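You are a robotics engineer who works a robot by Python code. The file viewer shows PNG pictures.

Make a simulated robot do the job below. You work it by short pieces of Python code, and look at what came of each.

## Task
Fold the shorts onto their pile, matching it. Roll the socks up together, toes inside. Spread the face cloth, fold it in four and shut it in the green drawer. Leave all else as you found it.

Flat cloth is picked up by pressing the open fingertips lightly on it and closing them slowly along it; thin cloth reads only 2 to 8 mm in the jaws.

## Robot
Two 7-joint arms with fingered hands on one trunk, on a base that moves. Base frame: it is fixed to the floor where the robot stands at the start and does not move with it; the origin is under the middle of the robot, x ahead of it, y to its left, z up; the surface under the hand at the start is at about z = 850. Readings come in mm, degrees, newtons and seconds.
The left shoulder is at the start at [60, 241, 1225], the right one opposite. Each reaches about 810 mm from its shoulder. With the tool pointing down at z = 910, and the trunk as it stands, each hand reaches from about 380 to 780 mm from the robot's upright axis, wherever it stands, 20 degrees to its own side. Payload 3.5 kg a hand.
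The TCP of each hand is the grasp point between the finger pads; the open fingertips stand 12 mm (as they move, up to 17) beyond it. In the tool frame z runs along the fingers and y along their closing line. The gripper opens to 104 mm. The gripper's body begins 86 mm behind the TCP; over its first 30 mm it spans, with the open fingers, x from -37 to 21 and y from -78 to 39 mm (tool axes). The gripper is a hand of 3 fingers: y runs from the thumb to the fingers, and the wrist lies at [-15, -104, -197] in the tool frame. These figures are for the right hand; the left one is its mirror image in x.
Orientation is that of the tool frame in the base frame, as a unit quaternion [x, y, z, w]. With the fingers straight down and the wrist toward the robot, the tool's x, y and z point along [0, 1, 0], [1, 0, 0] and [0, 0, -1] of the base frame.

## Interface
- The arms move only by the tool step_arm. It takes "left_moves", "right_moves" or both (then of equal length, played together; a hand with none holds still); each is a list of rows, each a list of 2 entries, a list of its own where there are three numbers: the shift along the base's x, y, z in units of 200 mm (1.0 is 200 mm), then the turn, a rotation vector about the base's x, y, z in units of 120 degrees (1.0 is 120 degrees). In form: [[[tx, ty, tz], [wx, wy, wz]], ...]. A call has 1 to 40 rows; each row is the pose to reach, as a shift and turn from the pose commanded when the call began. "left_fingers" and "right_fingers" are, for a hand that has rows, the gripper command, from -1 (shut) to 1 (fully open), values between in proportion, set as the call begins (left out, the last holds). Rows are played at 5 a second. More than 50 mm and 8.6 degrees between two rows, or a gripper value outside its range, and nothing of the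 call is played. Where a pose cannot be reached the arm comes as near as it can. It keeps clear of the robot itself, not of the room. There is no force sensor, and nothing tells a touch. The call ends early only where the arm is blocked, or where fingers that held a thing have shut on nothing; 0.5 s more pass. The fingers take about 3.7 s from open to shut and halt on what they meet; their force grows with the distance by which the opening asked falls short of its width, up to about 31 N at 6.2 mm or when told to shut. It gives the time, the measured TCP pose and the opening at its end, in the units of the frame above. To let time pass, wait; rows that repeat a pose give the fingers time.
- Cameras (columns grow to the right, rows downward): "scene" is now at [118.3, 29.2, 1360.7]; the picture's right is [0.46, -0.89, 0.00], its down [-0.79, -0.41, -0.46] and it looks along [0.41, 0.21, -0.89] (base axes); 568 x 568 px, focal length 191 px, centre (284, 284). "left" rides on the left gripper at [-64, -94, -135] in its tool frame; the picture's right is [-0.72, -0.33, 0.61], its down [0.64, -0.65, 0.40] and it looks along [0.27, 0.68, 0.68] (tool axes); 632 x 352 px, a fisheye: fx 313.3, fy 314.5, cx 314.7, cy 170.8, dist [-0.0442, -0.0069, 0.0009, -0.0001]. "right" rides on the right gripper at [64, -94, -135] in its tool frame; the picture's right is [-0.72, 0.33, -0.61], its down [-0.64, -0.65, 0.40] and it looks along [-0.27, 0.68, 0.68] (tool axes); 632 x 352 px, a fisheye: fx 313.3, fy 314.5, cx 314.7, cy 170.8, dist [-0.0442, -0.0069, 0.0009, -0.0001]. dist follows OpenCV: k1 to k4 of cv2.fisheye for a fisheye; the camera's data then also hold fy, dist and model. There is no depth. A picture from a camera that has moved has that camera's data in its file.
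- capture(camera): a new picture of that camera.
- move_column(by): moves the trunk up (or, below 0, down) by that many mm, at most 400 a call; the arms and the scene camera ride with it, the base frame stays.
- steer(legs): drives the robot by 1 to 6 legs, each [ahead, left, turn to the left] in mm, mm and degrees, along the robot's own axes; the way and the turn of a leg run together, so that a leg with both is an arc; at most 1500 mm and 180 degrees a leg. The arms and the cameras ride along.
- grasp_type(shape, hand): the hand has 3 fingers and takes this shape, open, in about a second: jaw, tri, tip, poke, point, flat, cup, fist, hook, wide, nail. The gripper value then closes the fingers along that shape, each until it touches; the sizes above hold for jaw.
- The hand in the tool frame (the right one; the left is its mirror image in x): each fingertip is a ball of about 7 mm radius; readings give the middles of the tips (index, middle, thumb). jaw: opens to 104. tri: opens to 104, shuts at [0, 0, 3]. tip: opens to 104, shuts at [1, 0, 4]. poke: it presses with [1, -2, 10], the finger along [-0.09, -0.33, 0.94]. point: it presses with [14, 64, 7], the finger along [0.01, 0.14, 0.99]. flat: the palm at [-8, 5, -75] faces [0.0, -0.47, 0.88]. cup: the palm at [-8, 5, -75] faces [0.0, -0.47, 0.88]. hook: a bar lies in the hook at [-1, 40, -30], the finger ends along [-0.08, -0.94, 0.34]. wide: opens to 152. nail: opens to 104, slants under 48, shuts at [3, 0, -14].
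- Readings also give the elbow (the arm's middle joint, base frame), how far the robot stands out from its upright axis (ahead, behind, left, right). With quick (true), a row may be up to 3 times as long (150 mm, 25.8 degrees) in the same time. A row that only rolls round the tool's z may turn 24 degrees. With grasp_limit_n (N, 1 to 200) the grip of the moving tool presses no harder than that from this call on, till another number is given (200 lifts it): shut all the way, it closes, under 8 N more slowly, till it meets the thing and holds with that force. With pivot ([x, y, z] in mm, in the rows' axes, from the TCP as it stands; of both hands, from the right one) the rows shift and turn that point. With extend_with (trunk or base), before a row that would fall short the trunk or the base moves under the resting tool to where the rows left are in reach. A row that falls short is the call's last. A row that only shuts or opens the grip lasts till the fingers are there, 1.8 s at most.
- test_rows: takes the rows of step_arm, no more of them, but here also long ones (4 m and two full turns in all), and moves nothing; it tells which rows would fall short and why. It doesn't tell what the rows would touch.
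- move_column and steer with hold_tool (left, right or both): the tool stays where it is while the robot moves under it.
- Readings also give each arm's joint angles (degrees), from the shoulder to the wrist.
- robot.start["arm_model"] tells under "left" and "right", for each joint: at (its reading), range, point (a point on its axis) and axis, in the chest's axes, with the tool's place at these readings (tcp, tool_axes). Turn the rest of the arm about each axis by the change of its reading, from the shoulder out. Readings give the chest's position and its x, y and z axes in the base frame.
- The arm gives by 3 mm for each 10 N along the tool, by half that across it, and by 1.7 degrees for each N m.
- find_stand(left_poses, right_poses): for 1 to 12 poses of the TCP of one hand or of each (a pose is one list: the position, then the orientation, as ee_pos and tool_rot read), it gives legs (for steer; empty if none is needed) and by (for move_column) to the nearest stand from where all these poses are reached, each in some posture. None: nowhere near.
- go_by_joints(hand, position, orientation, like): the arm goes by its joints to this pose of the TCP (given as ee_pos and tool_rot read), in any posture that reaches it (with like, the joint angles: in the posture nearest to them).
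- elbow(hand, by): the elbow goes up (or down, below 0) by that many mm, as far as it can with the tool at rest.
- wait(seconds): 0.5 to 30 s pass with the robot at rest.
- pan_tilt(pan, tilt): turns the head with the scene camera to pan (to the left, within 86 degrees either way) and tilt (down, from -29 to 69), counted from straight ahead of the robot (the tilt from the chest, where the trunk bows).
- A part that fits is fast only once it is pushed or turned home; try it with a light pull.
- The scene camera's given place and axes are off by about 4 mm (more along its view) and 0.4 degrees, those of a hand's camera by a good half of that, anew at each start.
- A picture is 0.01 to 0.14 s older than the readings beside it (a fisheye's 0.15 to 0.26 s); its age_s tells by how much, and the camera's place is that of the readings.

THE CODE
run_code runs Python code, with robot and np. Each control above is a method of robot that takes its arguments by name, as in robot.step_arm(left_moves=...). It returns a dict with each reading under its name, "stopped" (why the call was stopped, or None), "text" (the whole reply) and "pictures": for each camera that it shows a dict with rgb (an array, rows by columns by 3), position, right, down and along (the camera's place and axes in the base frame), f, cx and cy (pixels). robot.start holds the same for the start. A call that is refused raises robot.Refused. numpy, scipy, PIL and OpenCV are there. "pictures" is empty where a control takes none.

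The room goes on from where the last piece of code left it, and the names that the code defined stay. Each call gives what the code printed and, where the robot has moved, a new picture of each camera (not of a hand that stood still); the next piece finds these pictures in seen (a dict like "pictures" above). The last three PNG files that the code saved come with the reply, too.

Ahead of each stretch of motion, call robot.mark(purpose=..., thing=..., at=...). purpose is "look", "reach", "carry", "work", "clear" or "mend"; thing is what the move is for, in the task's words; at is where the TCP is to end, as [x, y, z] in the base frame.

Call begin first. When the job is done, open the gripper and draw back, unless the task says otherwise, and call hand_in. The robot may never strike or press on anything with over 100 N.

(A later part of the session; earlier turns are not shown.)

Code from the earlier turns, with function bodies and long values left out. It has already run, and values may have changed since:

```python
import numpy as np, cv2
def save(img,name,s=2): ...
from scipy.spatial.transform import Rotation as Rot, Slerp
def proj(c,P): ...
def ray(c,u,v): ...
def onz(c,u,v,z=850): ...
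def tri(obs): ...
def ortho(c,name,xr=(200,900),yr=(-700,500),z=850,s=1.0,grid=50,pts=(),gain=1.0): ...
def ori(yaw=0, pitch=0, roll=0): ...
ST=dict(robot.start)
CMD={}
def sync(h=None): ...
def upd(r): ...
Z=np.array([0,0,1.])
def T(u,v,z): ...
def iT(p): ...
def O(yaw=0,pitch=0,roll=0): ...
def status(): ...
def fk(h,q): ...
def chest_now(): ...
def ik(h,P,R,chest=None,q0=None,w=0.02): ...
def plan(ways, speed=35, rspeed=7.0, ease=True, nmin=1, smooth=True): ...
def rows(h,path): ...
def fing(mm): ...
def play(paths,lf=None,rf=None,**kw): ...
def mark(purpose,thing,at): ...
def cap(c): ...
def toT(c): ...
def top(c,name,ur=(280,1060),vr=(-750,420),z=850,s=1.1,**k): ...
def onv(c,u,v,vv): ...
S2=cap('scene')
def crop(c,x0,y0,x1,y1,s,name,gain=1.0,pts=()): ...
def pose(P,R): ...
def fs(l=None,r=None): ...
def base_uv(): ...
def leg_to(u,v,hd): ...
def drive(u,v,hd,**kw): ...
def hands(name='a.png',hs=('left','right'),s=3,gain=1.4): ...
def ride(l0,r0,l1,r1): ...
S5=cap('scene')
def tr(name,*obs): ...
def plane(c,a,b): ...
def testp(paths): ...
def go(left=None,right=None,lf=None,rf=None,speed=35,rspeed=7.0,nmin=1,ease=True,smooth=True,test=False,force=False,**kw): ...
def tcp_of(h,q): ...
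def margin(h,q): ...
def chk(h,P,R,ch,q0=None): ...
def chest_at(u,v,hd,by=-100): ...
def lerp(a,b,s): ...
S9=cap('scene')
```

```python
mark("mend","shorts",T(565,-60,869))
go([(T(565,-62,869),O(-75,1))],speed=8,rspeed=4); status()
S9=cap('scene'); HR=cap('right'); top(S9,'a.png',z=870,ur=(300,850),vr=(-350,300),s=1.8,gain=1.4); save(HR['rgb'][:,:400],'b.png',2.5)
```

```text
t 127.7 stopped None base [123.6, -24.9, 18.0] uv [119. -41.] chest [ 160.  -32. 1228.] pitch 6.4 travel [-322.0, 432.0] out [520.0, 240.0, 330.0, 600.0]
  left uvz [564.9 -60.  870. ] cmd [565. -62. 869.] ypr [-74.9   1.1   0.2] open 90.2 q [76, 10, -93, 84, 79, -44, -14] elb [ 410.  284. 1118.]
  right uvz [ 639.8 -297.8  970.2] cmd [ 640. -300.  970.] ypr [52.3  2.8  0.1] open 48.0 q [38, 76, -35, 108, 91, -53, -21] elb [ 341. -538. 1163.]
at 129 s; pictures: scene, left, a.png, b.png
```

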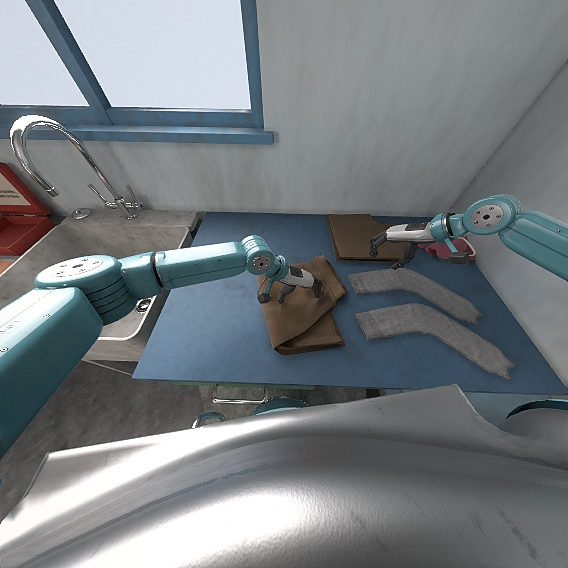

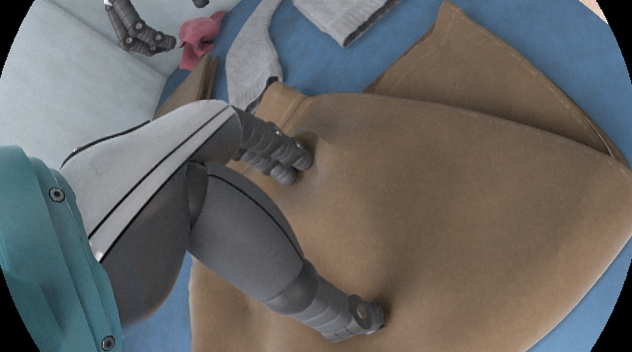

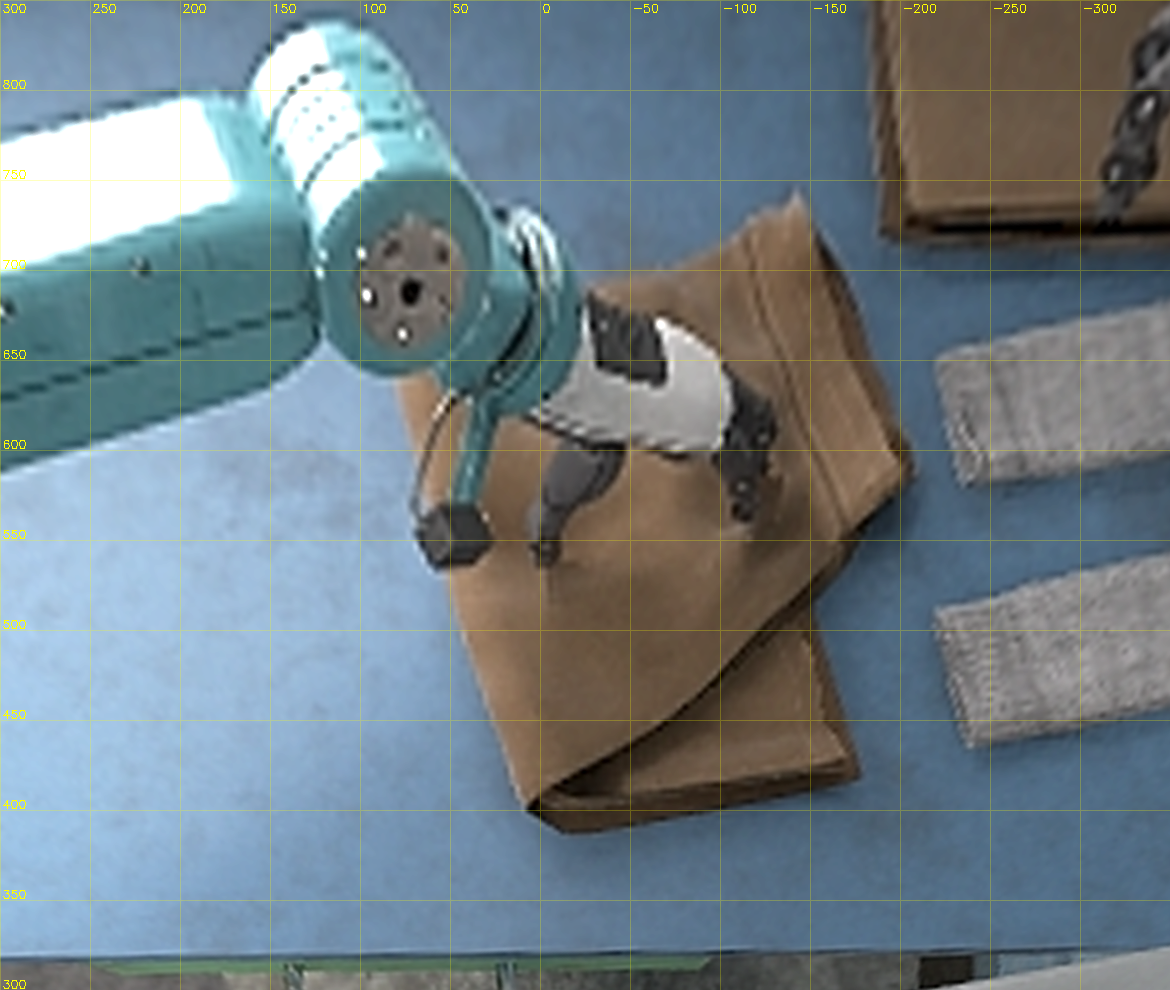

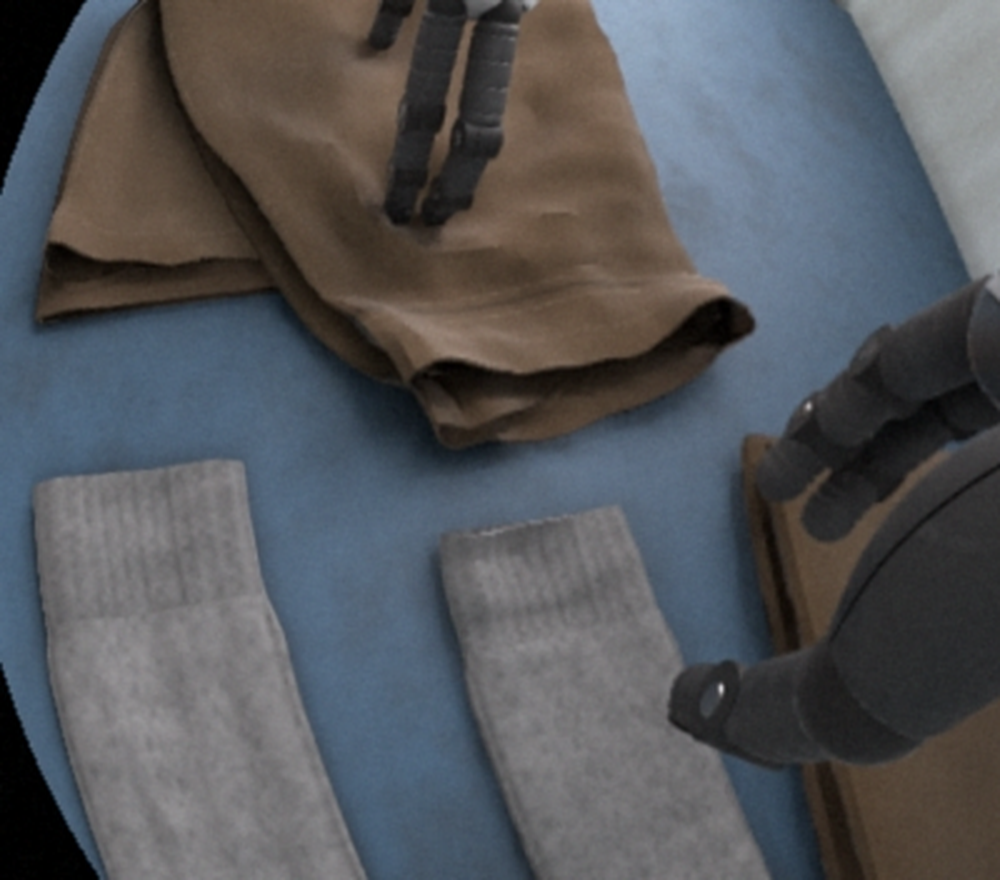

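```python
for st in [(110,170,-30),(80,150,-25),(60,120,-20),(100,200,-35),(30,100,-15)]:
    ch=chest_at(*st,0); print(st)
    for p in (13,35):
        print('  ',chk('left',T(640,55,870),O(-73,p),ch,[30,30,0,100,75,-80,-50]))
        for y in (-73,-58): print('  ',y,p,chk('right',T(452,0,870),O(y,p),ch,[30,10,-40,90,-40,-80,70]))
ch=chest_at(205,-140,-8,0)
for u,z,p in ((960,1150,50),(860,1030,50),(775,900,45)):
    print(chk('left',T(u,-240,z),O(-5,p),ch,[70,0,-50,50,30,-20,20])); print(chk('right',T(u,-435,z),O(10,p),ch,[70,10,-50,50,30,-20,20]))
```

```text
(110, 170, -30)
   l e0/0 m39 q[20, 16, -8, 103, 44, -70, -30] el[408, 369, 950]
   -73 13 r e0/0 m2 q[17, -20, -57, 91, -56, -113, 79] el[160, 7, 957]
   -58 13 r e0/0 m9 q[15, -12, -60, 101, -51, -106, 69] el[137, -21, 942]
   l e0/0 m35 q[9, 12, 2, 100, 67, -53, -56] el[353, 382, 933]
   -73 35 r e0/0 m1 q[18, -20, -67, 76, -71, -114, 88] el[162, 11, 958]
   -58 35 r e0/0 m12 q[14, -10, -70, 90, -70, -103, 80] el[125, -23, 938]
(80, 150, -25)
   l e0/0 m39 q[28, 16, -11, 92, 49, -69, -36] el[391, 355, 965]
   -73 13 r e0/0 m1 q[20, -22, -54, 85, -56, -114, 82] el[163, -5, 967]
   -58 13 r e0/0 m8 q[18, -15, -57, 96, -51, -107, 72] el[141, -32, 949]
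   l e0/0 m35 q[18, 12, -1, 90, 71, -55, -61] el[343, 364, 943]
   -73 35 r e1/0 m0 q[22, -23, -64, 69, -69, -115, 92] el[168, 0, 971]
   -58 35 r e0/0 m9 q[17, -14, -68, 84, -69, -105, 83] el[133, -32, 946]
(60, 120, -20)
   l e0/0 m38 q[34, 15, -14, 84, 53, -69, -42] el[375, 337, 979]
   -73 13 r e3/1 m0 q[23, -23, -52, 81, -54, -115, 86] el[169, -28, 972]
   -58 13 r e0/0 m5 q[20, -18, -55, 91, -52, -108, 75] el[149, -46, 957]
   l e0/0 m35 q[25, 12, -2, 81, 74, -59, -67] el[332, 341, 954]
   -73 35 r e8/3 m0 q[23, -23, -62, 68, -68, -115, 94] el[166, -24, 972]
   -58 35 r e0/0 m6 q[20, -17, -66, 78, -69, -108, 86] el[144, -44, 955]
(100, 200, -35)
   l e0/0 m40 q[20, 17, -5, 102, 42, -70, -28] el[414, 376, 950]
   -73 13 r e0/0 m3 q[20, -20, -56, 88, -53, -109, 77] el[148, 27, 962]
   -58 13 r e0/0 m11 q[19, -12, -60, 98, -46, -103, 68] el[126, -4, 946]
   l e0/0 m35 q[9, 12, 5, 100, 65, -51, -54] el[359, 392, 932]
   -73 35 r e0/0 m3 q[20, -20, -67, 74, -69, -109, 87] el[146, 31, 961]
   -58 35 r e0/0 m13 q[17, -10, -70, 89, -67, -98, 79] el[108, -1, 940]
(30, 100, -15)
   l e0/0 m34 q[44, 11, -17, 69, 56, -68, -50] el[358, 314, 1005]
   -73 13 r e6/2 m0 q[27, -23, -49, 76, -51, -115, 90] el[172, -44, 981]
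   -58 13 r e0/0 m3 q[23, -20, -51, 85, -52, -109, 78] el[152, -55, 966]
   l e0/0 m32 q[35, 9, -4, 66, 76, -62, -74] el[325, 317, 978]
   -73 35 r e12/5 m0 q[27, -23, -59, 65, -64, -115, 96] el[167, -40, 980]
   -58 35 r e0/0 m3 q[24, -20, -62, 72, -67, -109, 89] el[149, -50, 967]
l e0/0 m17 q[73, -6, -49, 58, -26, -53, 63] el[569, 1, 1125]
r e0/0 m50 q[75, 27, -50, 62, 40, -19, 17] el[479, -538, 1139]
l e0/0 m21 q[48, -2, -51, 81, -44, -60, 67] el[504, 28, 1012]
r e0/0 m54 q[41, 31, -30, 89, 19, -20, 23] el[381, -554, 1022]
l e0/0 m25 q[36, 2, -63, 82, -52, -66, 81] el[455, 51, 969]
r e0/0 m50 q[19, 30, -22, 94, 16, -13, 16] el[292, -538, 970]
at 129 s; pictures: none, as the robot has not moved
```

```python
mark("reach","shorts",T(636,58,868))
go([(T(566,-60,905),O(-75,3)),(T(625,62,950),O(-73,12))],lf=50,speed=[14,28],nmin=9)
drive(95,178,-32,hold_tool='left')
upd(robot.pan_tilt(pan=22,tilt=55));
S9=cap('scene'); HL=cap('left'); top(S9,'a.png',z=870,ur=(300,850),vr=(-350,300),s=1.8,gain=1.4); top(HL,'b.png',z=865,ur=(350,800),vr=(-250,200),s=2,gain=1.2)
go(right=[(T(430,-60,960),O(-40,12)),(T(452,0,900),O(-58,13)),(T(452,0,870),O(-58,13)),(T(462,-15,870),O(-58,35))],test=True)
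```

```text
leg [-66.2 215.4 -42.5]
t 138.4 stopped stopped in leg 1: the robot was blocked; the commanded pose is now the measured one base [84.3, 58.8, 1.3] uv [91. 47.] chest [ 134.   44. 1228.] pitch 6.4 travel [-322.0, 432.0] out [570.0, 240.0, 490.0, 600.0]
  left uvz [625.9  70.7 949.5] cmd [625.9  70.7 949.5] ypr [-72.1  12.1  -0.2] open 47.4 q [76, 42, -81, 95, 91, -40, -22] elb [ 426.  433. 1146.]
  right uvz [ 517.2 -347.8  971.4] cmd [ 517.2 -347.8  971.4] ypr [35.   2.8  0.1] open 48.0 q [38, 76, -35, 108, 90, -53, -20] elb [ 159. -493. 1163.]
20 rows; right hand would fall short: row 6, 7, 8, 9, 10, 11, 12, 13, 14, 15, 16, 17, 18, 19, 20 (row 6: joint 4 at its end (1 is at the shoulder); short by 28.0 mm and 7.0 degrees; no clear posture reaches the last pose from here; it does with the base 0.0 mm ahead and 100.0 to the left; it does with the tool turned by [12.0, 10.0, 0.0] degrees about the base axes; with extend_with the robot looks for a place from which the rows are in reach)
at 140 s; pictures: scene, right, left, a.png, b.png
```

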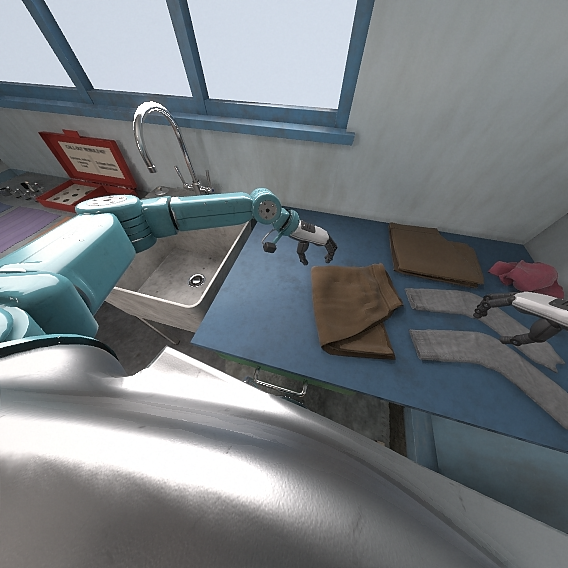

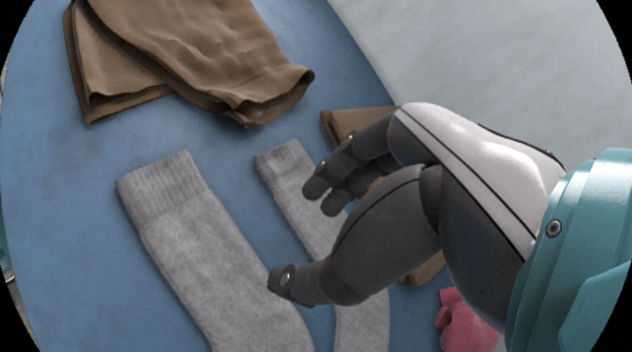

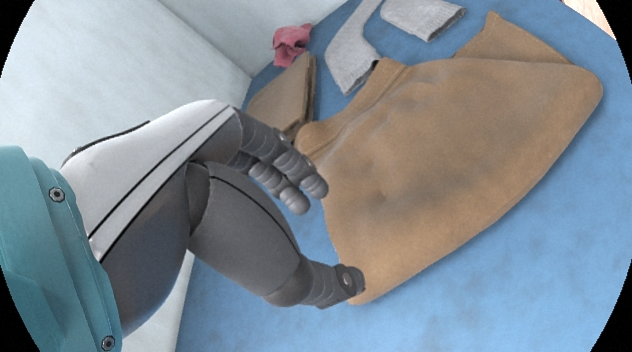

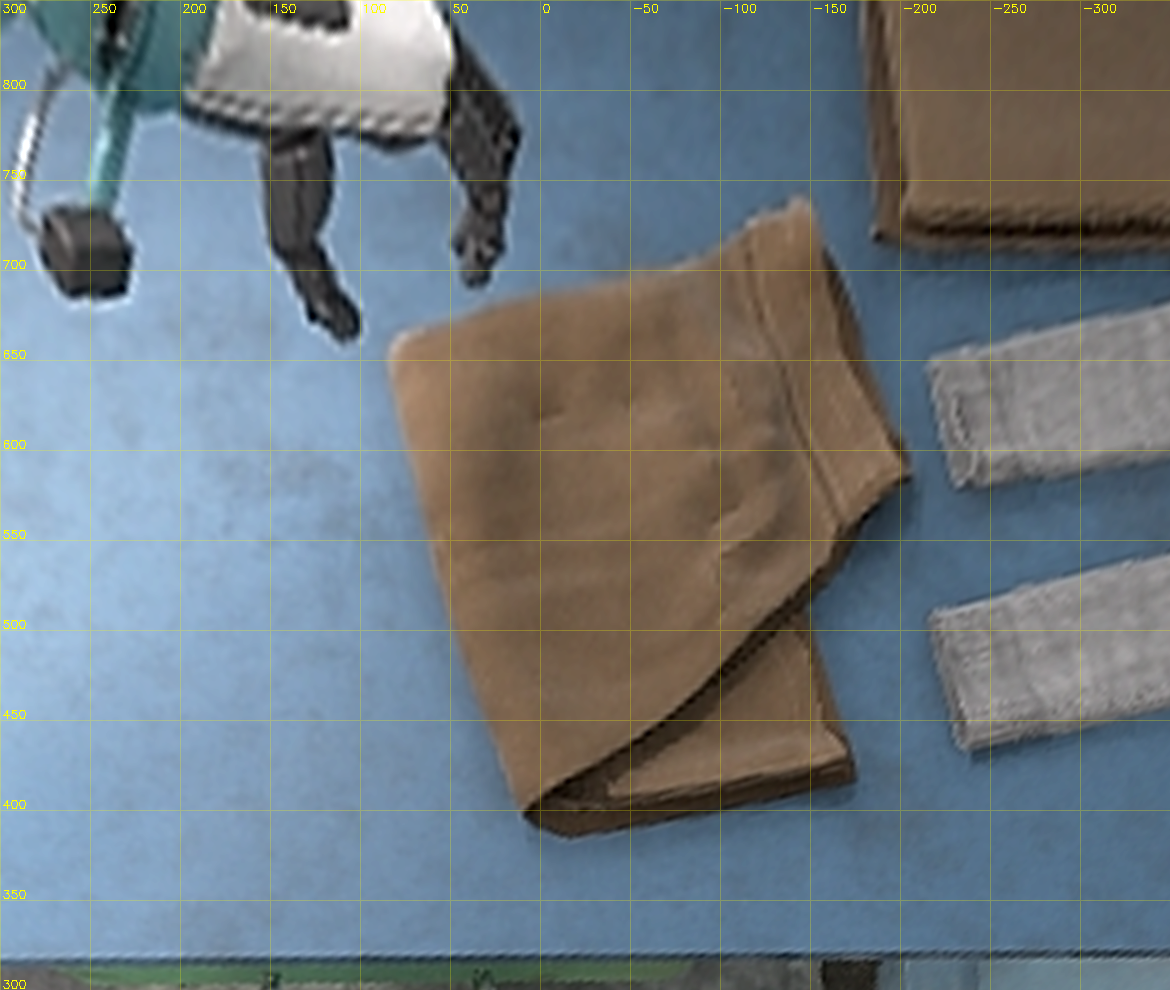

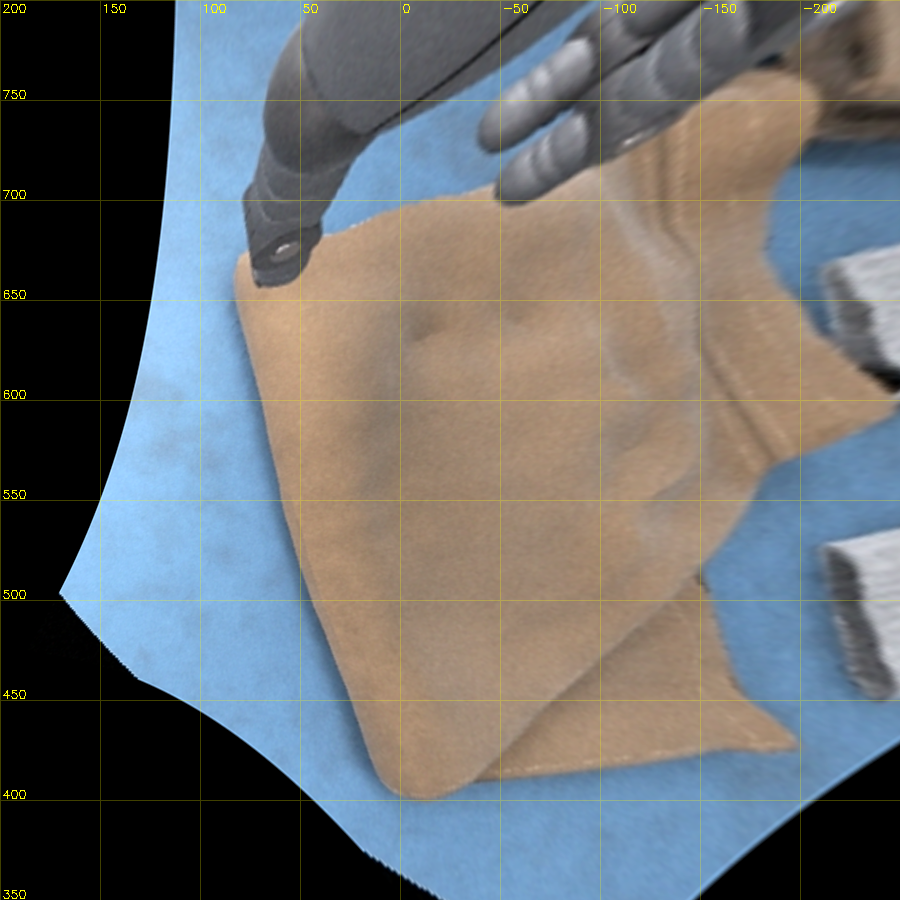

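```python
mark("look","board at the right wall",CMD['right'][0])
upd(robot.pan_tilt(pan=-70,tilt=25)); SB=cap('scene'); save(SB['rgb'],'a.png',2)
status()
```

```text
t 141.8 stopped None base [84.3, 58.8, 1.3] uv [91. 47.] chest [ 133.   44. 1228.] pitch 6.4 travel [-322.0, 432.0] out [570.0, 240.0, 490.0, 600.0]
  left uvz [625.8  70.5 949.6] cmd [625.9  70.7 949.5] ypr [-72.1  12.1  -0.2] open 47.4 q [76, 42, -81, 95, 91, -40, -22] elb [ 426.  433. 1146.]
  right uvz [ 517.3 -348.2  971.4] cmd [ 517.2 -347.8  971.4] ypr [35.   2.8  0.1] open 48.0 q [38, 76, -35, 108, 90, -53, -20] elb [ 159. -493. 1163.]
at 142 s; pictures: scene, a.png
```

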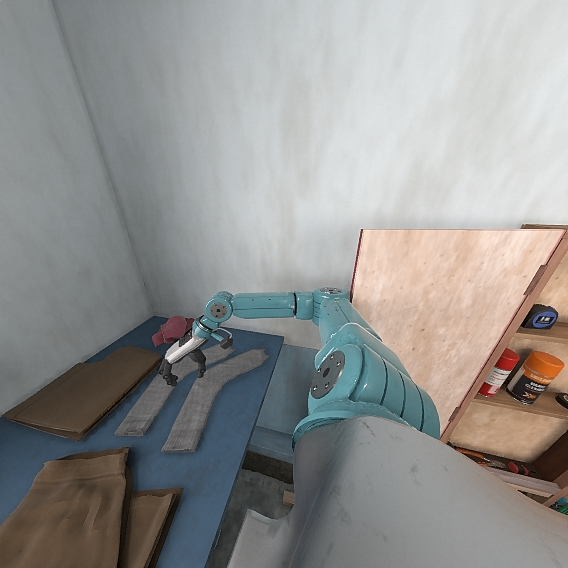

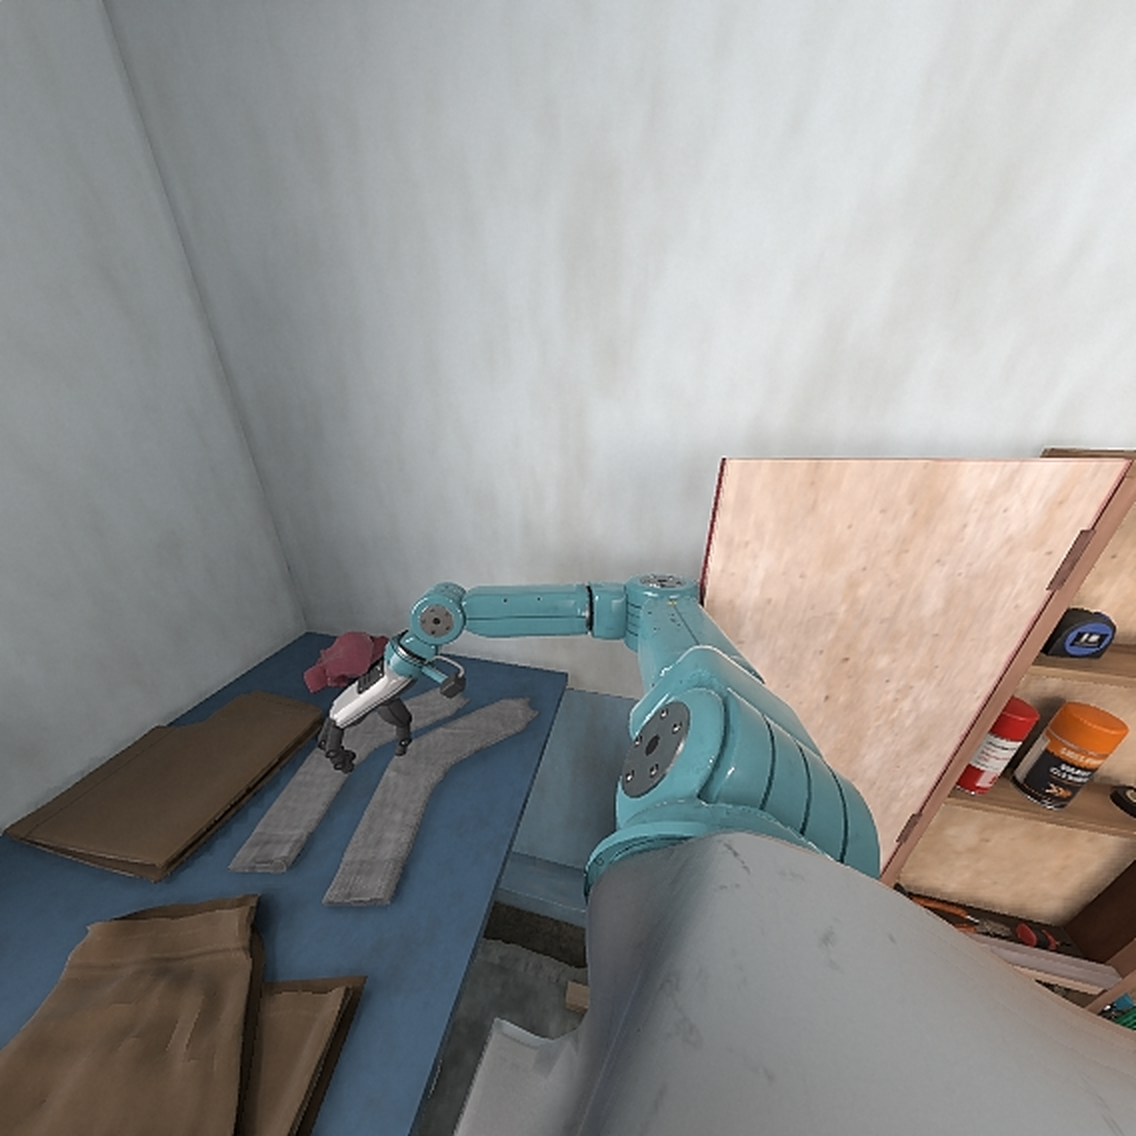

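```python
pls=[plane(S2,(365,365),(567,118)),plane(S5,(432,453),(567,432)),plane(SB,(361,229.5),(350.5,298))]
# vertical edge: each plane's trace at z=1100
A=np.array([[p[0][0],p[0][1]] for p in pls]); b=np.array([p[1]-p[0][2]*1100 for p in pls])
print('nz',[round(p[0][2],3) for p in pls])
for idx in ([0,1],[0,2],[1,2]):
    print(idx,iT(list(np.linalg.solve(A[idx],b[idx]))+[1100]).round())
for vv in (-540,-560,-580):
    print(vv,'top corner',onv(SB,361,229.5,vv).round(),'hinge top',onv(SB,564,230,vv).round(),'S5 low corner',onv(S5,432,453,vv).round())
```

```text
nz [np.float64(0.018), np.float64(0.002), np.float64(-0.014)]
[0, 1] [ 111. -475. 1100.]
[0, 2] [ 111. -506. 1100.]
[1, 2] [ 110. -513. 1100.]
-540 top corner [ 110. -540. 1343.] hinge top [-256. -540. 1356.] S5 low corner [ 107. -540.    3.]
-560 top corner [ 107. -560. 1340.] hinge top [-273. -560. 1354.] S5 low corner [ 106. -560.  -32.]
-580 top corner [ 104. -580. 1337.] hinge top [-291. -580. 1351.] S5 low corner [ 105. -580.  -66.]
at 142 s; pictures: none, as the robot has not moved
```

```python
def clearance(p):
    # p in table frame: distance to cabinet door, right wall, back wall
    du=max(0,p[0]-113); dv=max(0,p[1]+505)
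    return min(np.hypot(du,dv),p[1]+712,1028-p[0])
def arm_pts(h,q=None,ch=None):
    cp,cR=ch if ch is not None else chest_now(); a,b,pts=fk(h,ST[h+'_joint angles'] if q is None else q)
    w=[cR@x+cp for x in (pts[1],pts[3],pts[5])]
    return [w[0],(w[0]+w[1])/2,w[1],(w[1]+w[2])/2,w[2]]
def sweep(legs,hs=('left','right')):
    x,y,h=ST['robot x, y, heading']; p=np.array([x,y,0.]); worst=1e9
    loc=[Rot.from_euler('z',-h,degrees=True).apply(q-p) for k in hs for q in arm_pts(k)]
    for l in legs:
        for i in range(30):
            p=p+Rot.from_euler('z',h+l[2]/60,degrees=True).apply([l[0]/30,l[1]/30,0]); h+=l[2]/30
            worst=min(worst,min(clearance(iT(p+Rot.from_euler('z',h,degrees=True).apply(q))) for q in loc))
    return worst
def legs_to(*tg):
    sv=ST['robot x, y, heading']; out=[]
    for u,v,hd in tg:
        out.append(leg_to(u,v,hd)); ST['robot x, y, heading']=[*T(u,v,0)[:2],hd+7.5]
    ST['robot x, y, heading']=sv; return out
def drive(*tg,minc=85,**kw):
    if not isinstance(tg[0],tuple): tg=(tg,)
    legs=legs_to(*tg); c=sweep(legs); print('legs',np.round(legs,1).tolist(),'clear',round(c))
    if c<minc: raise RuntimeError('too near')
    r=upd(robot.steer(legs=legs,**kw)); sync(); status()
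    if r['stopped']: raise RuntimeError('stopped')
    return r
print(round(sweep([[0,0,0]])),round(sweep(legs_to((95,150,-6),(95,185,-32)))),round(sweep(legs_to((105,140,-6),(95,185,-32)))))
for y in (-58,-45):
  print(fs([(T(630,50,870),O(-75,13)),(T(634,35,870),O(-75,35))],[(T(450,-5,870),O(y,13)),(T(458,-18,870),O(y,35))]))
```

```text
49 51 51
legs: [[-75.0, 75.0, 0.0]] by: -200.0
legs: [[-75.0, 0.0, 0.0]] by: -200.0
at 142 s; pictures: scene
```

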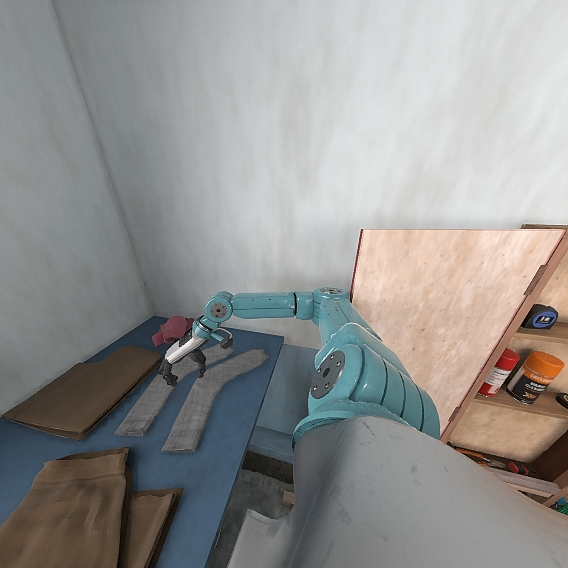

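```python
def virt(st,ways):
    u0,v0,h0=base_uv(); Rz=Rot.from_euler('z',h0-st[2],degrees=True)
    return [(T(u0,v0,0)+Rz.apply(P-T(st[0],st[1],0)),Rz*R) for P,R in ways]
for st in [(95,185,-32),(60,150,-22),(30,150,-15),(20,120,-8),(70,230,-35)]:
    for y in (-72,-58):
        w=[(T(440,-30,950),O(y+12,12)),(T(450,-5,900),O(y,13)),(T(450,-5,870),O(y,13)),(T(458,-20,870),O(y,35)),(T(470,-30,1000),O(y+20,40))]
        print(st,y,end=' '); go(right=virt(st,w),test=True)
```

```text
(95, 185, -32) -72 23 rows; right hand would fall short: row 17, 18, 19, 20, 21, 22 (row 17: joint 2, 6 at its end (1 is at the shoulder); short by 2.0 mm and 3.0 degrees; the last pose is in reach with the trunk moved by 50.0 mm; with extend_with the robot looks for a place from which the rows are in reach)
(95, 185, -32) -58 23 rows; right hand would fall short: row 22, 23 (row 22: the arm would meet the robot's body; short by 5.0 mm and 1.0 degrees; the last pose is in reach with the trunk moved by 50.0 mm; with extend_with the robot looks for a place from which the rows are in reach)
(60, 150, -22) -72 24 rows; right hand would fall short: row 19, 20, 21, 22 (row 19: joint 2, 6 at its end (1 is at the shoulder); short by 3.0 mm and 6.0 degrees; another posture of the arm reaches the last pose; with extend_with the robot looks for a place from which the rows are in reach)
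(60, 150, -22) -58 22 rows; every row is in reach
(30, 150, -15) -72 26 rows; every row is in reach
(30, 150, -15) -58 23 rows; every row is in reach
(20, 120, -8) -72 27 rows; every row is in reach
(20, 120, -8) -58 24 rows; every row is in reach
(70, 230, -35) -72 23 rows; every row is in reach
(70, 230, -35) -58 23 rows; every row is in reach
at 142 s; pictures: scene
```

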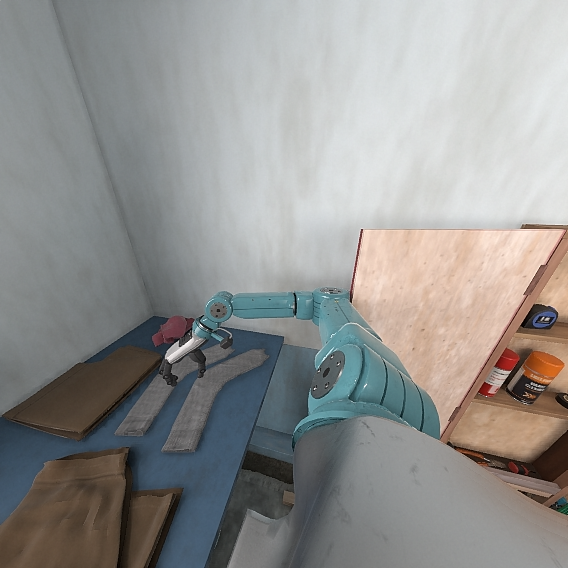

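```python
mark("reach","shorts",T(450,-5,868))
drive((91,130,-6.2),(30,155,-15),minc=45,hold_tool='left')
upd(robot.pan_tilt(pan=5,tilt=52));
L=[(T(626,62,935),O(-75,13)),(T(626,54,905),O(-76,13))]; Rr=[(T(440,-30,950),O(-55,12)),(T(452,2,905),O(-70,13))]
go(L,Rr,rf=52,speed=[35,15]); status()
S9=cap('scene'); HL=cap('left'); HR=cap('right'); top(HR,'a.png',z=862,ur=(350,800),vr=(-250,200),s=2,gain=1.4); top(HL,'b.png',z=862,ur=(350,800),vr=(-250,200),s=2,gain=1.2)
```

```text
legs [[-9.2, 82.2, -0.0], [-64.6, 13.4, -8.8]] clear 50
t 145.9 stopped None base [9.0, 158.7, -7.3] uv [ 30. 156.] chest [  70.  144. 1228.] pitch 6.4 travel [-322.0, 432.0] out [640.0, 240.0, 450.0, 600.0]
  left uvz [624.7  70.7 949.8] cmd [624.7  70.7 949.8] ypr [-72.2  12.2  -0.4] open 47.4 q [77, 33, -80, 79, 89, -39, -19] elb [ 435.  440. 1143.]
  right uvz [ 391.1 -300.7  971.5] cmd [ 391.1 -300.7  971.5] ypr [26.4  2.8  0.1] open 48.0 q [38, 76, -35, 108, 90, -53, -20] elb [  17. -390. 1162.]
t 152.5 stopped None base [8.8, 158.7, -7.3] uv [ 29. 156.] chest [  70.  144. 1229.] pitch 6.3 travel [-322.0, 432.0] out [640.0, 240.0, 430.0, 300.0]
  left uvz [625.7  53.8 905.1] cmd [626.  54. 905.] ypr [-76.2  12.9   0.1] open 47.4 q [72, 27, -78, 70, 94, -38, -33] elb [ 431.  413. 1116.]
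  right uvz [452.4   1.9 904.7] cmd [452.   2. 905.] ypr [-69.7  12.7   0.1] open 51.2 q [88, -4, -111, 89, 58, -114, 151] elb [ 323. -121. 1172.]
at 152 s; pictures: scene, right, left, a.png, b.png
```

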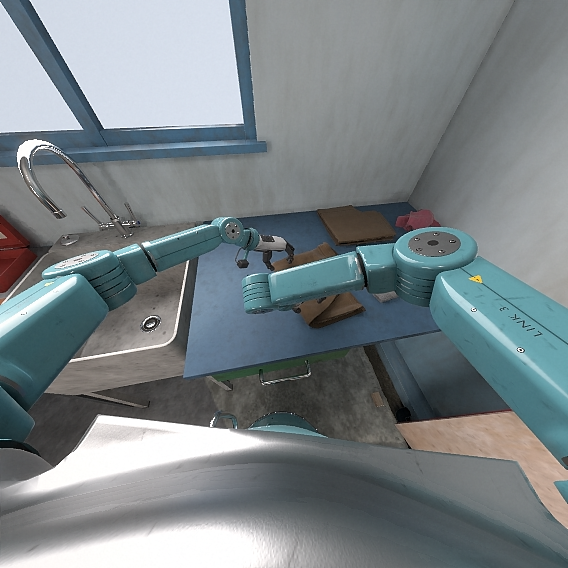

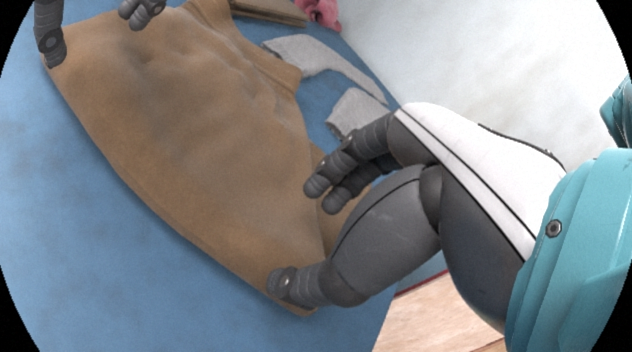

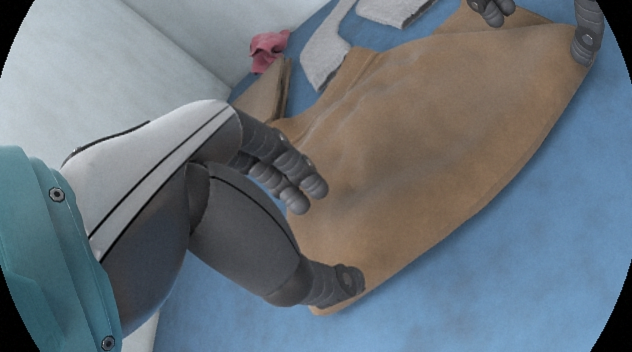

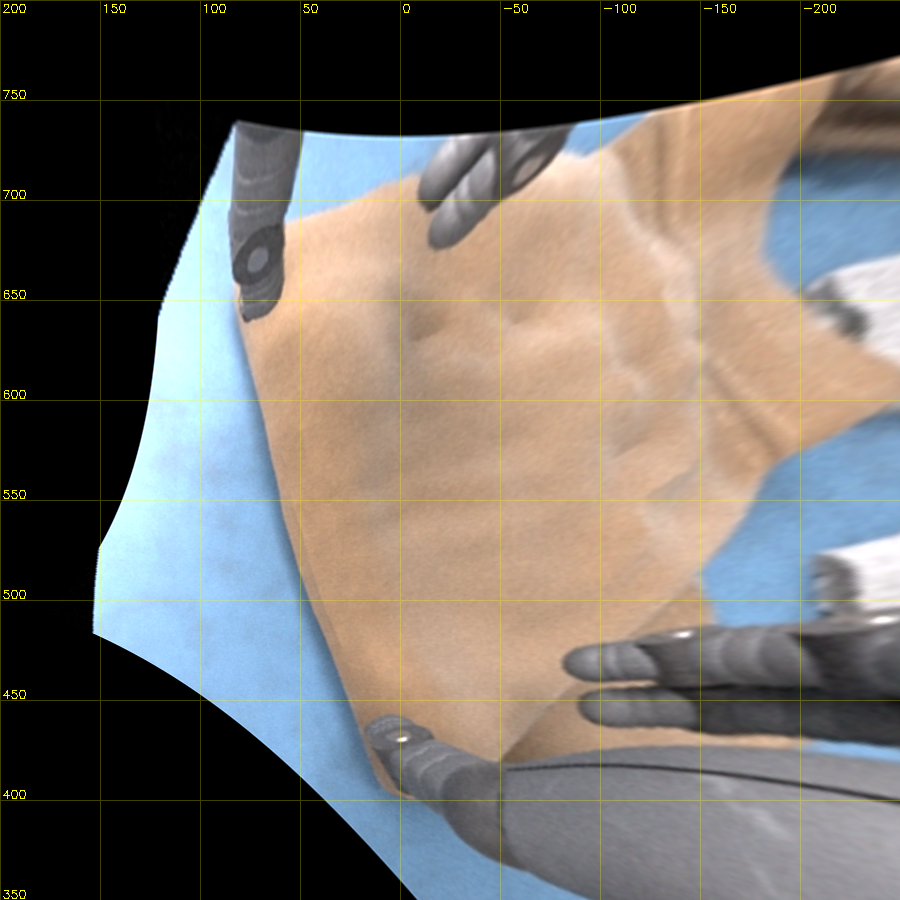

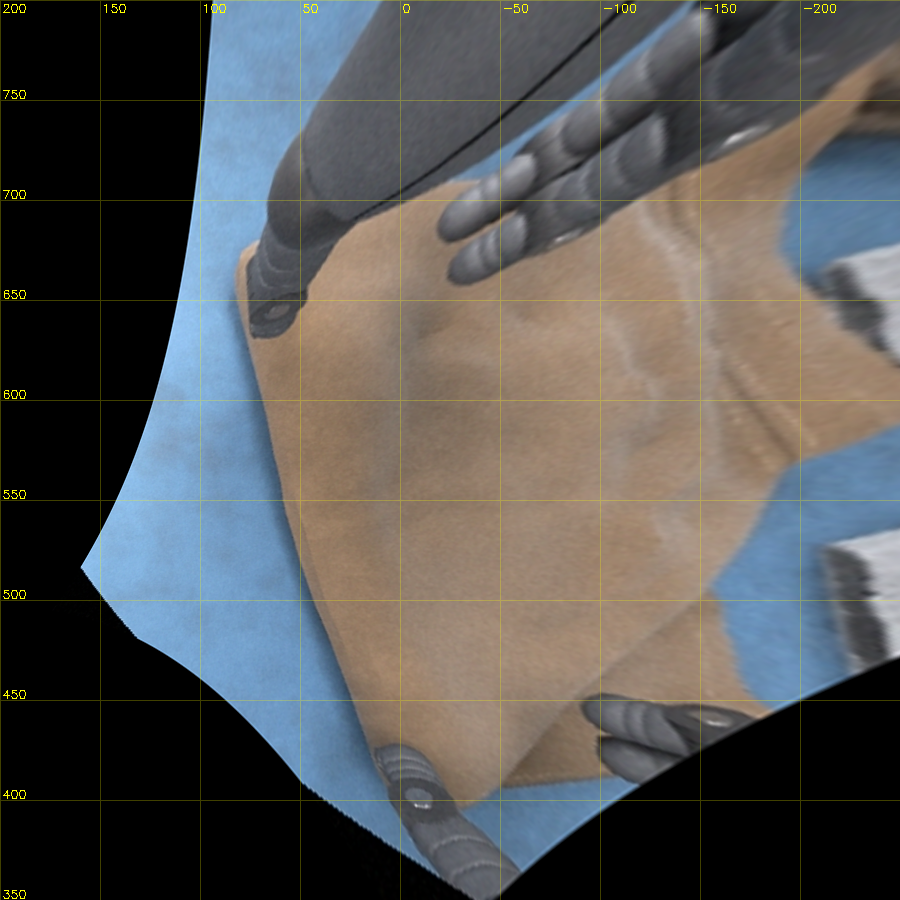

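```python
def tipsy(o): return 6.5+o*0.5,-(7.5+o*0.5)
def pinch_pose(anchor_uv,yaw,o,zt,zf,anchor='f',roll=0,yshift=0,pmax=35):
    # thumb bottom at zt, finger bottom at zf; the anchor digit stands over anchor_uv
    yf,yt=tipsy(o); yf+=yshift; yt+=yshift
    d=np.hypot(yf-yt,1.2); p=np.degrees(np.arcsin(np.clip((zf-zt)/d,-1,1))+np.arctan2(1.2,yf-yt)); p=np.clip(p,-pmax,pmax)
    R=O(yaw,p,roll); f=R.apply([0,yf,4.1]); t=R.apply([0,yt,2.9])
    a=f if anchor=='f' else t if anchor=='t' else (f+t)/2
    P=T(*anchor_uv,0)-a; P[2]=(zt+7-t[2]) if zf>=zt else (zf+7-f[2])
    return P,R
def pinch_path(anchor_uv,yaw,o0,o1,zt,zf,anchor='f',press=2,extra=3,n=None,**k):
    n=n or int(np.ceil((o0-o1)/5.6)); out=[]
    for i in range(n+extra):
        s=min(1,(i+1)/n); P,R=pinch_pose(anchor_uv,yaw,o0+(o1-o0)*s,zt,zf,anchor,yshift=-4*s**4,**k); out.append((P-press*Z,R))
    return out
aL=(632,25); aR=(460,-30)
sL=pinch_pose(aL,-76,47.4,851,863); sR=pinch_pose(aR,-70,51.2,851,863); print(iT(sL[0]).round(1),iT(sR[0]).round(1))
pl=pinch_path(aL,-76,47.4,6,851,862,n=8,pmax=32); pr=pinch_path(aR,-70,51.2,6,851,862,n=8,pmax=32)
print(testp({'left':[sL]+pl,'right':[sR]+pr}).split('\n')[0])
go([(sL[0]+20*Z,sL[1]),(sL[0]-1.5*Z,sL[1])],[(sR[0]+20*Z,sR[1]),(sR[0]-1.5*Z,sR[1])],speed=10); status(); hands(s=2.5)
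```

```text
[624.7  54.5 867.5] [4.490e+02 3.000e-01 8.675e+02]
every row is in reach
t 153.9 stopped None base [8.8, 158.7, -7.3] uv [ 29. 156.] chest [  69.  144. 1228.] pitch 6.3 travel [-322.0, 432.0] out [640.0, 240.0, 410.0, 300.0]
  left uvz [624.4  54.4 869.2] cmd [624.7  54.5 866. ] ypr [-76.1  12.3   0.2] open 47.7 q [69, 25, -77, 65, 95, -36, -38] elb [ 424.  403. 1099.]
  right uvz [4.494e+02 7.000e-01 8.690e+02] cmd [4.49e+02 3.00e-01 8.66e+02] ypr [-70.2  11.8   0.3] open 50.9 q [79, -3, -108, 86, 48, -115, 148] elb [ 312. -125. 1129.]
at 155 s; pictures: scene, right, left, a.png
```

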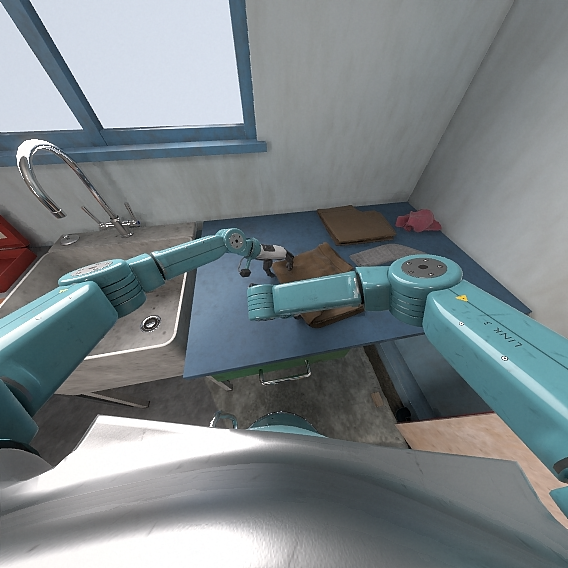

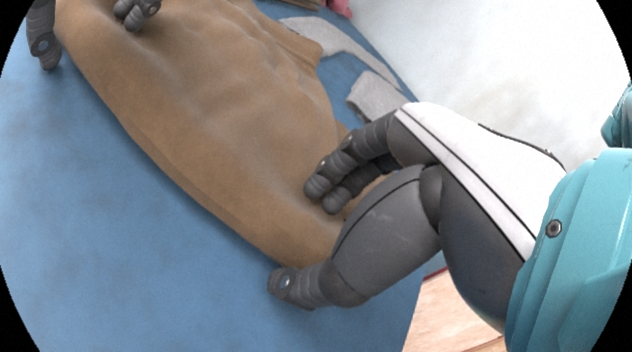

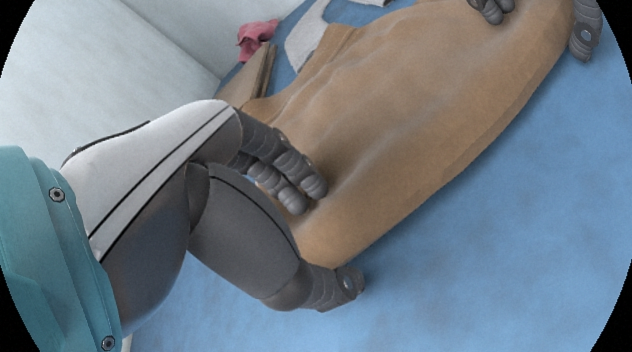

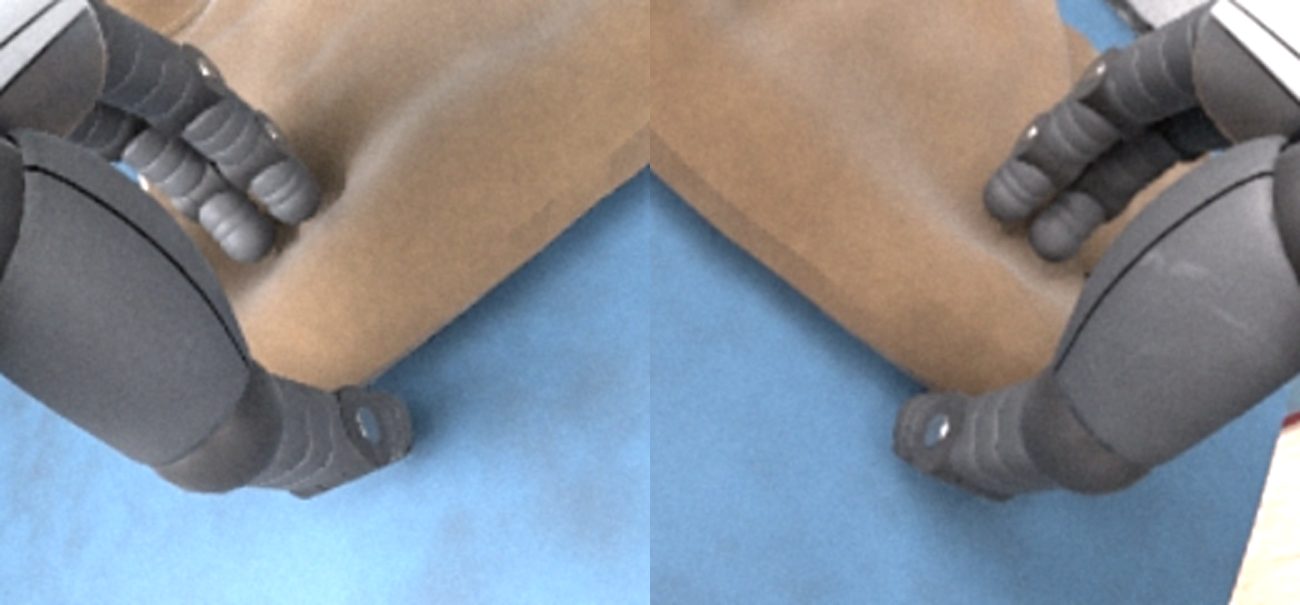

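```python
pl=pinch_path(aL,-76,47.4,6,852,862,n=8,pmax=32); pr=pinch_path(aR,-70,51.2,6,852,862,n=8,pmax=32)
print(testp({'left':pl,'right':pr}).split('\n')[0])
play({'left':pl,'right':pr},lf=0,rf=0); status(); print(ST['left_fingertips'],ST['right_fingertips']); hands('b.png',s=2.5)
```

```text
every row is in reach
t 157.3 stopped None base [8.8, 158.7, -7.3] uv [ 29. 156.] chest [  69.  145. 1229.] pitch 6.3 travel [-322.0, 432.0] out [640.0, 240.0, 410.0, 310.0]
  left uvz [629.6  31.2 870. ] cmd [630.3  31.6 867.1] ypr [-76.   32.1  -0.1] open 1.6 q [54, 22, -57, 60, 114, -33, -73] elb [ 389.  399. 1042.]
  right uvz [458.1 -22.6 869.9] cmd [457.7 -23.6 867.1] ypr [-70.   31.8   0.2] open 0.6 q [85, -17, -130, 76, 58, -115, 156] elb [ 319.  -60. 1154.]
[[-7.4, 2.5, 4.1], [12.4, 3.8, 4.4], [0.2, -14.5, 3.0]] [[6.4, 2.2, 3.9], [-10.4, 4.6, 3.4], [0.5, -14.4, 2.3]]
at 158 s; pictures: scene, right, left, b.png
```

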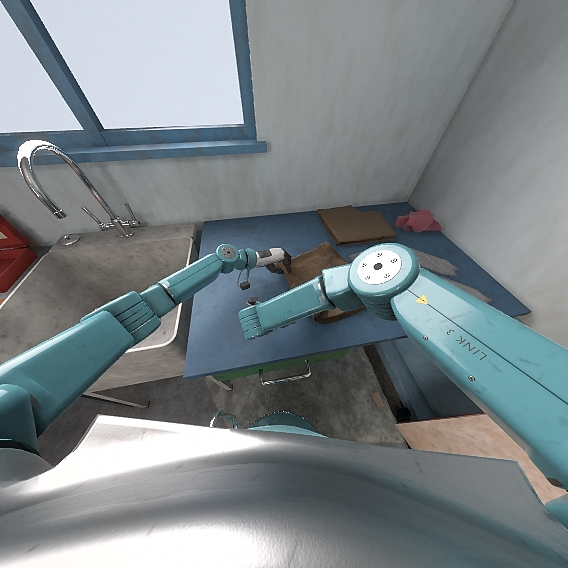

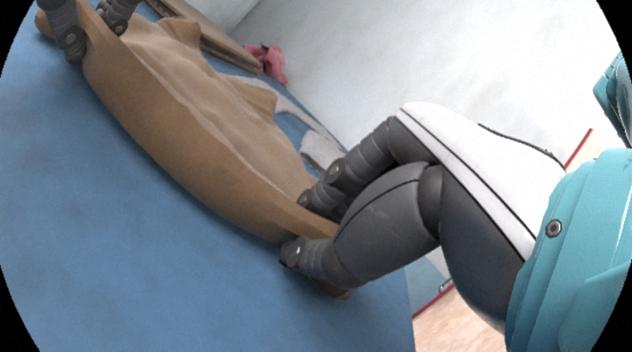

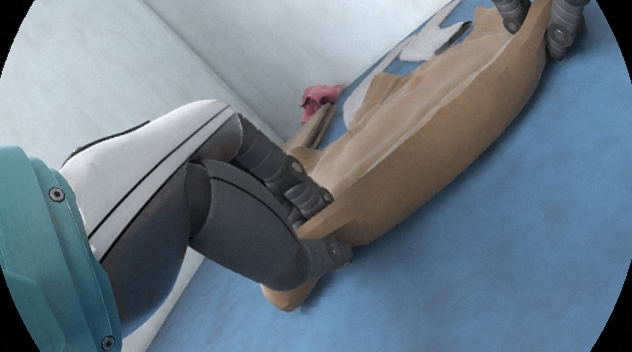

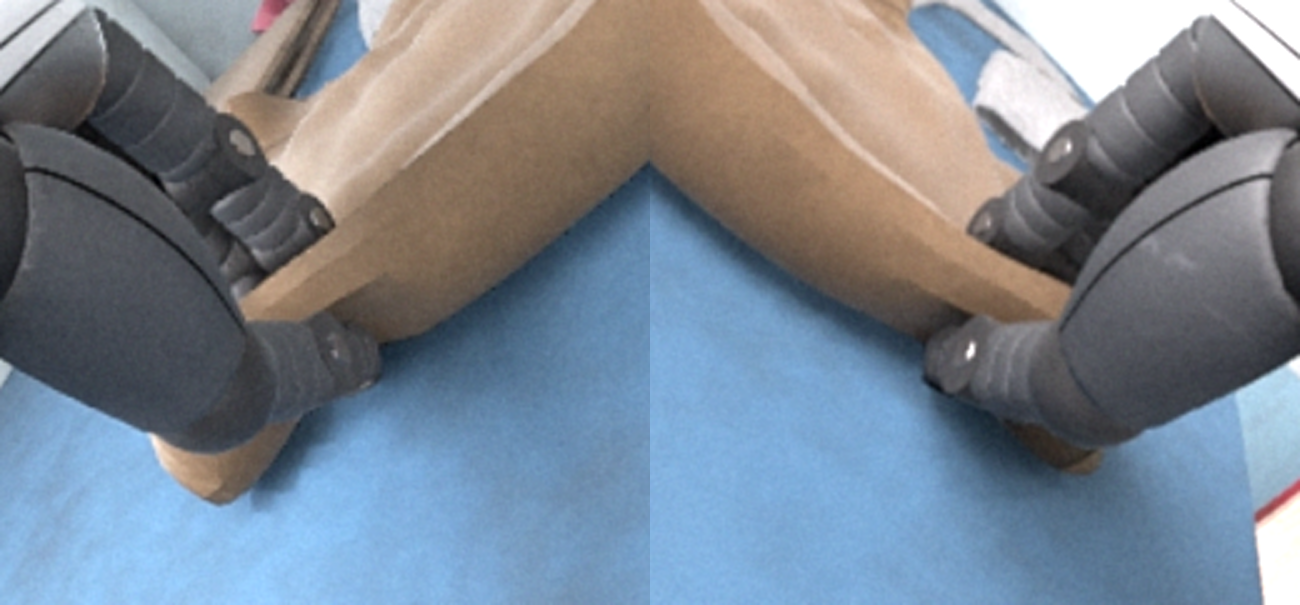

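```python
def pair(c,z,yaw,pitch,w=181,dl=-3.4,dr=2.6):
    a=np.radians(yaw); n=np.array([-np.sin(a),np.cos(a)])*w/2
    return (T(c[0]+n[0],c[1]+n[1],z),O(yaw+dl,pitch)),(T(c[0]-n[0],c[1]-n[1],z),O(yaw+dr,pitch))
W=[pair((556,-18,),925,-70,30),pair((585,-65),1040,-58,30),pair((635,-110),1140,-35,36),pair((698,-133),1165,-7,45)]
L=[w[0] for w in W]; Rr=[w[1] for w in W]
go(L,Rr,test=True)
mark("carry","shorts",T(779,-345,900))
go(L,Rr,speed=[18,26,28,28],rspeed=6); status()
```

```text
17 rows; every row is in reach
t 163.0 stopped None base [8.8, 158.7, -7.3] uv [ 29. 156.] chest [  70.  144. 1228.] pitch 6.4 travel [-322.0, 432.0] out [750.0, 240.0, 300.0, 480.0]
  left uvz [ 709.2  -43.5 1165.1] cmd [ 709.   -43.2 1165. ] ypr [-10.3  45.2   0. ] open 0.0 q [83, 1, -68, 72, -7, -74, 71] elb [ 431.  273. 1166.]
  right uvz [ 687.5 -222.7 1165. ] cmd [ 687.  -222.8 1165. ] ypr [-4.5 45.2 -0.1] open 0.0 q [115, 38, -118, 86, 7, -31, 106] elb [ 218. -317. 1294.]
at 163 s; pictures: scene, right, left
```

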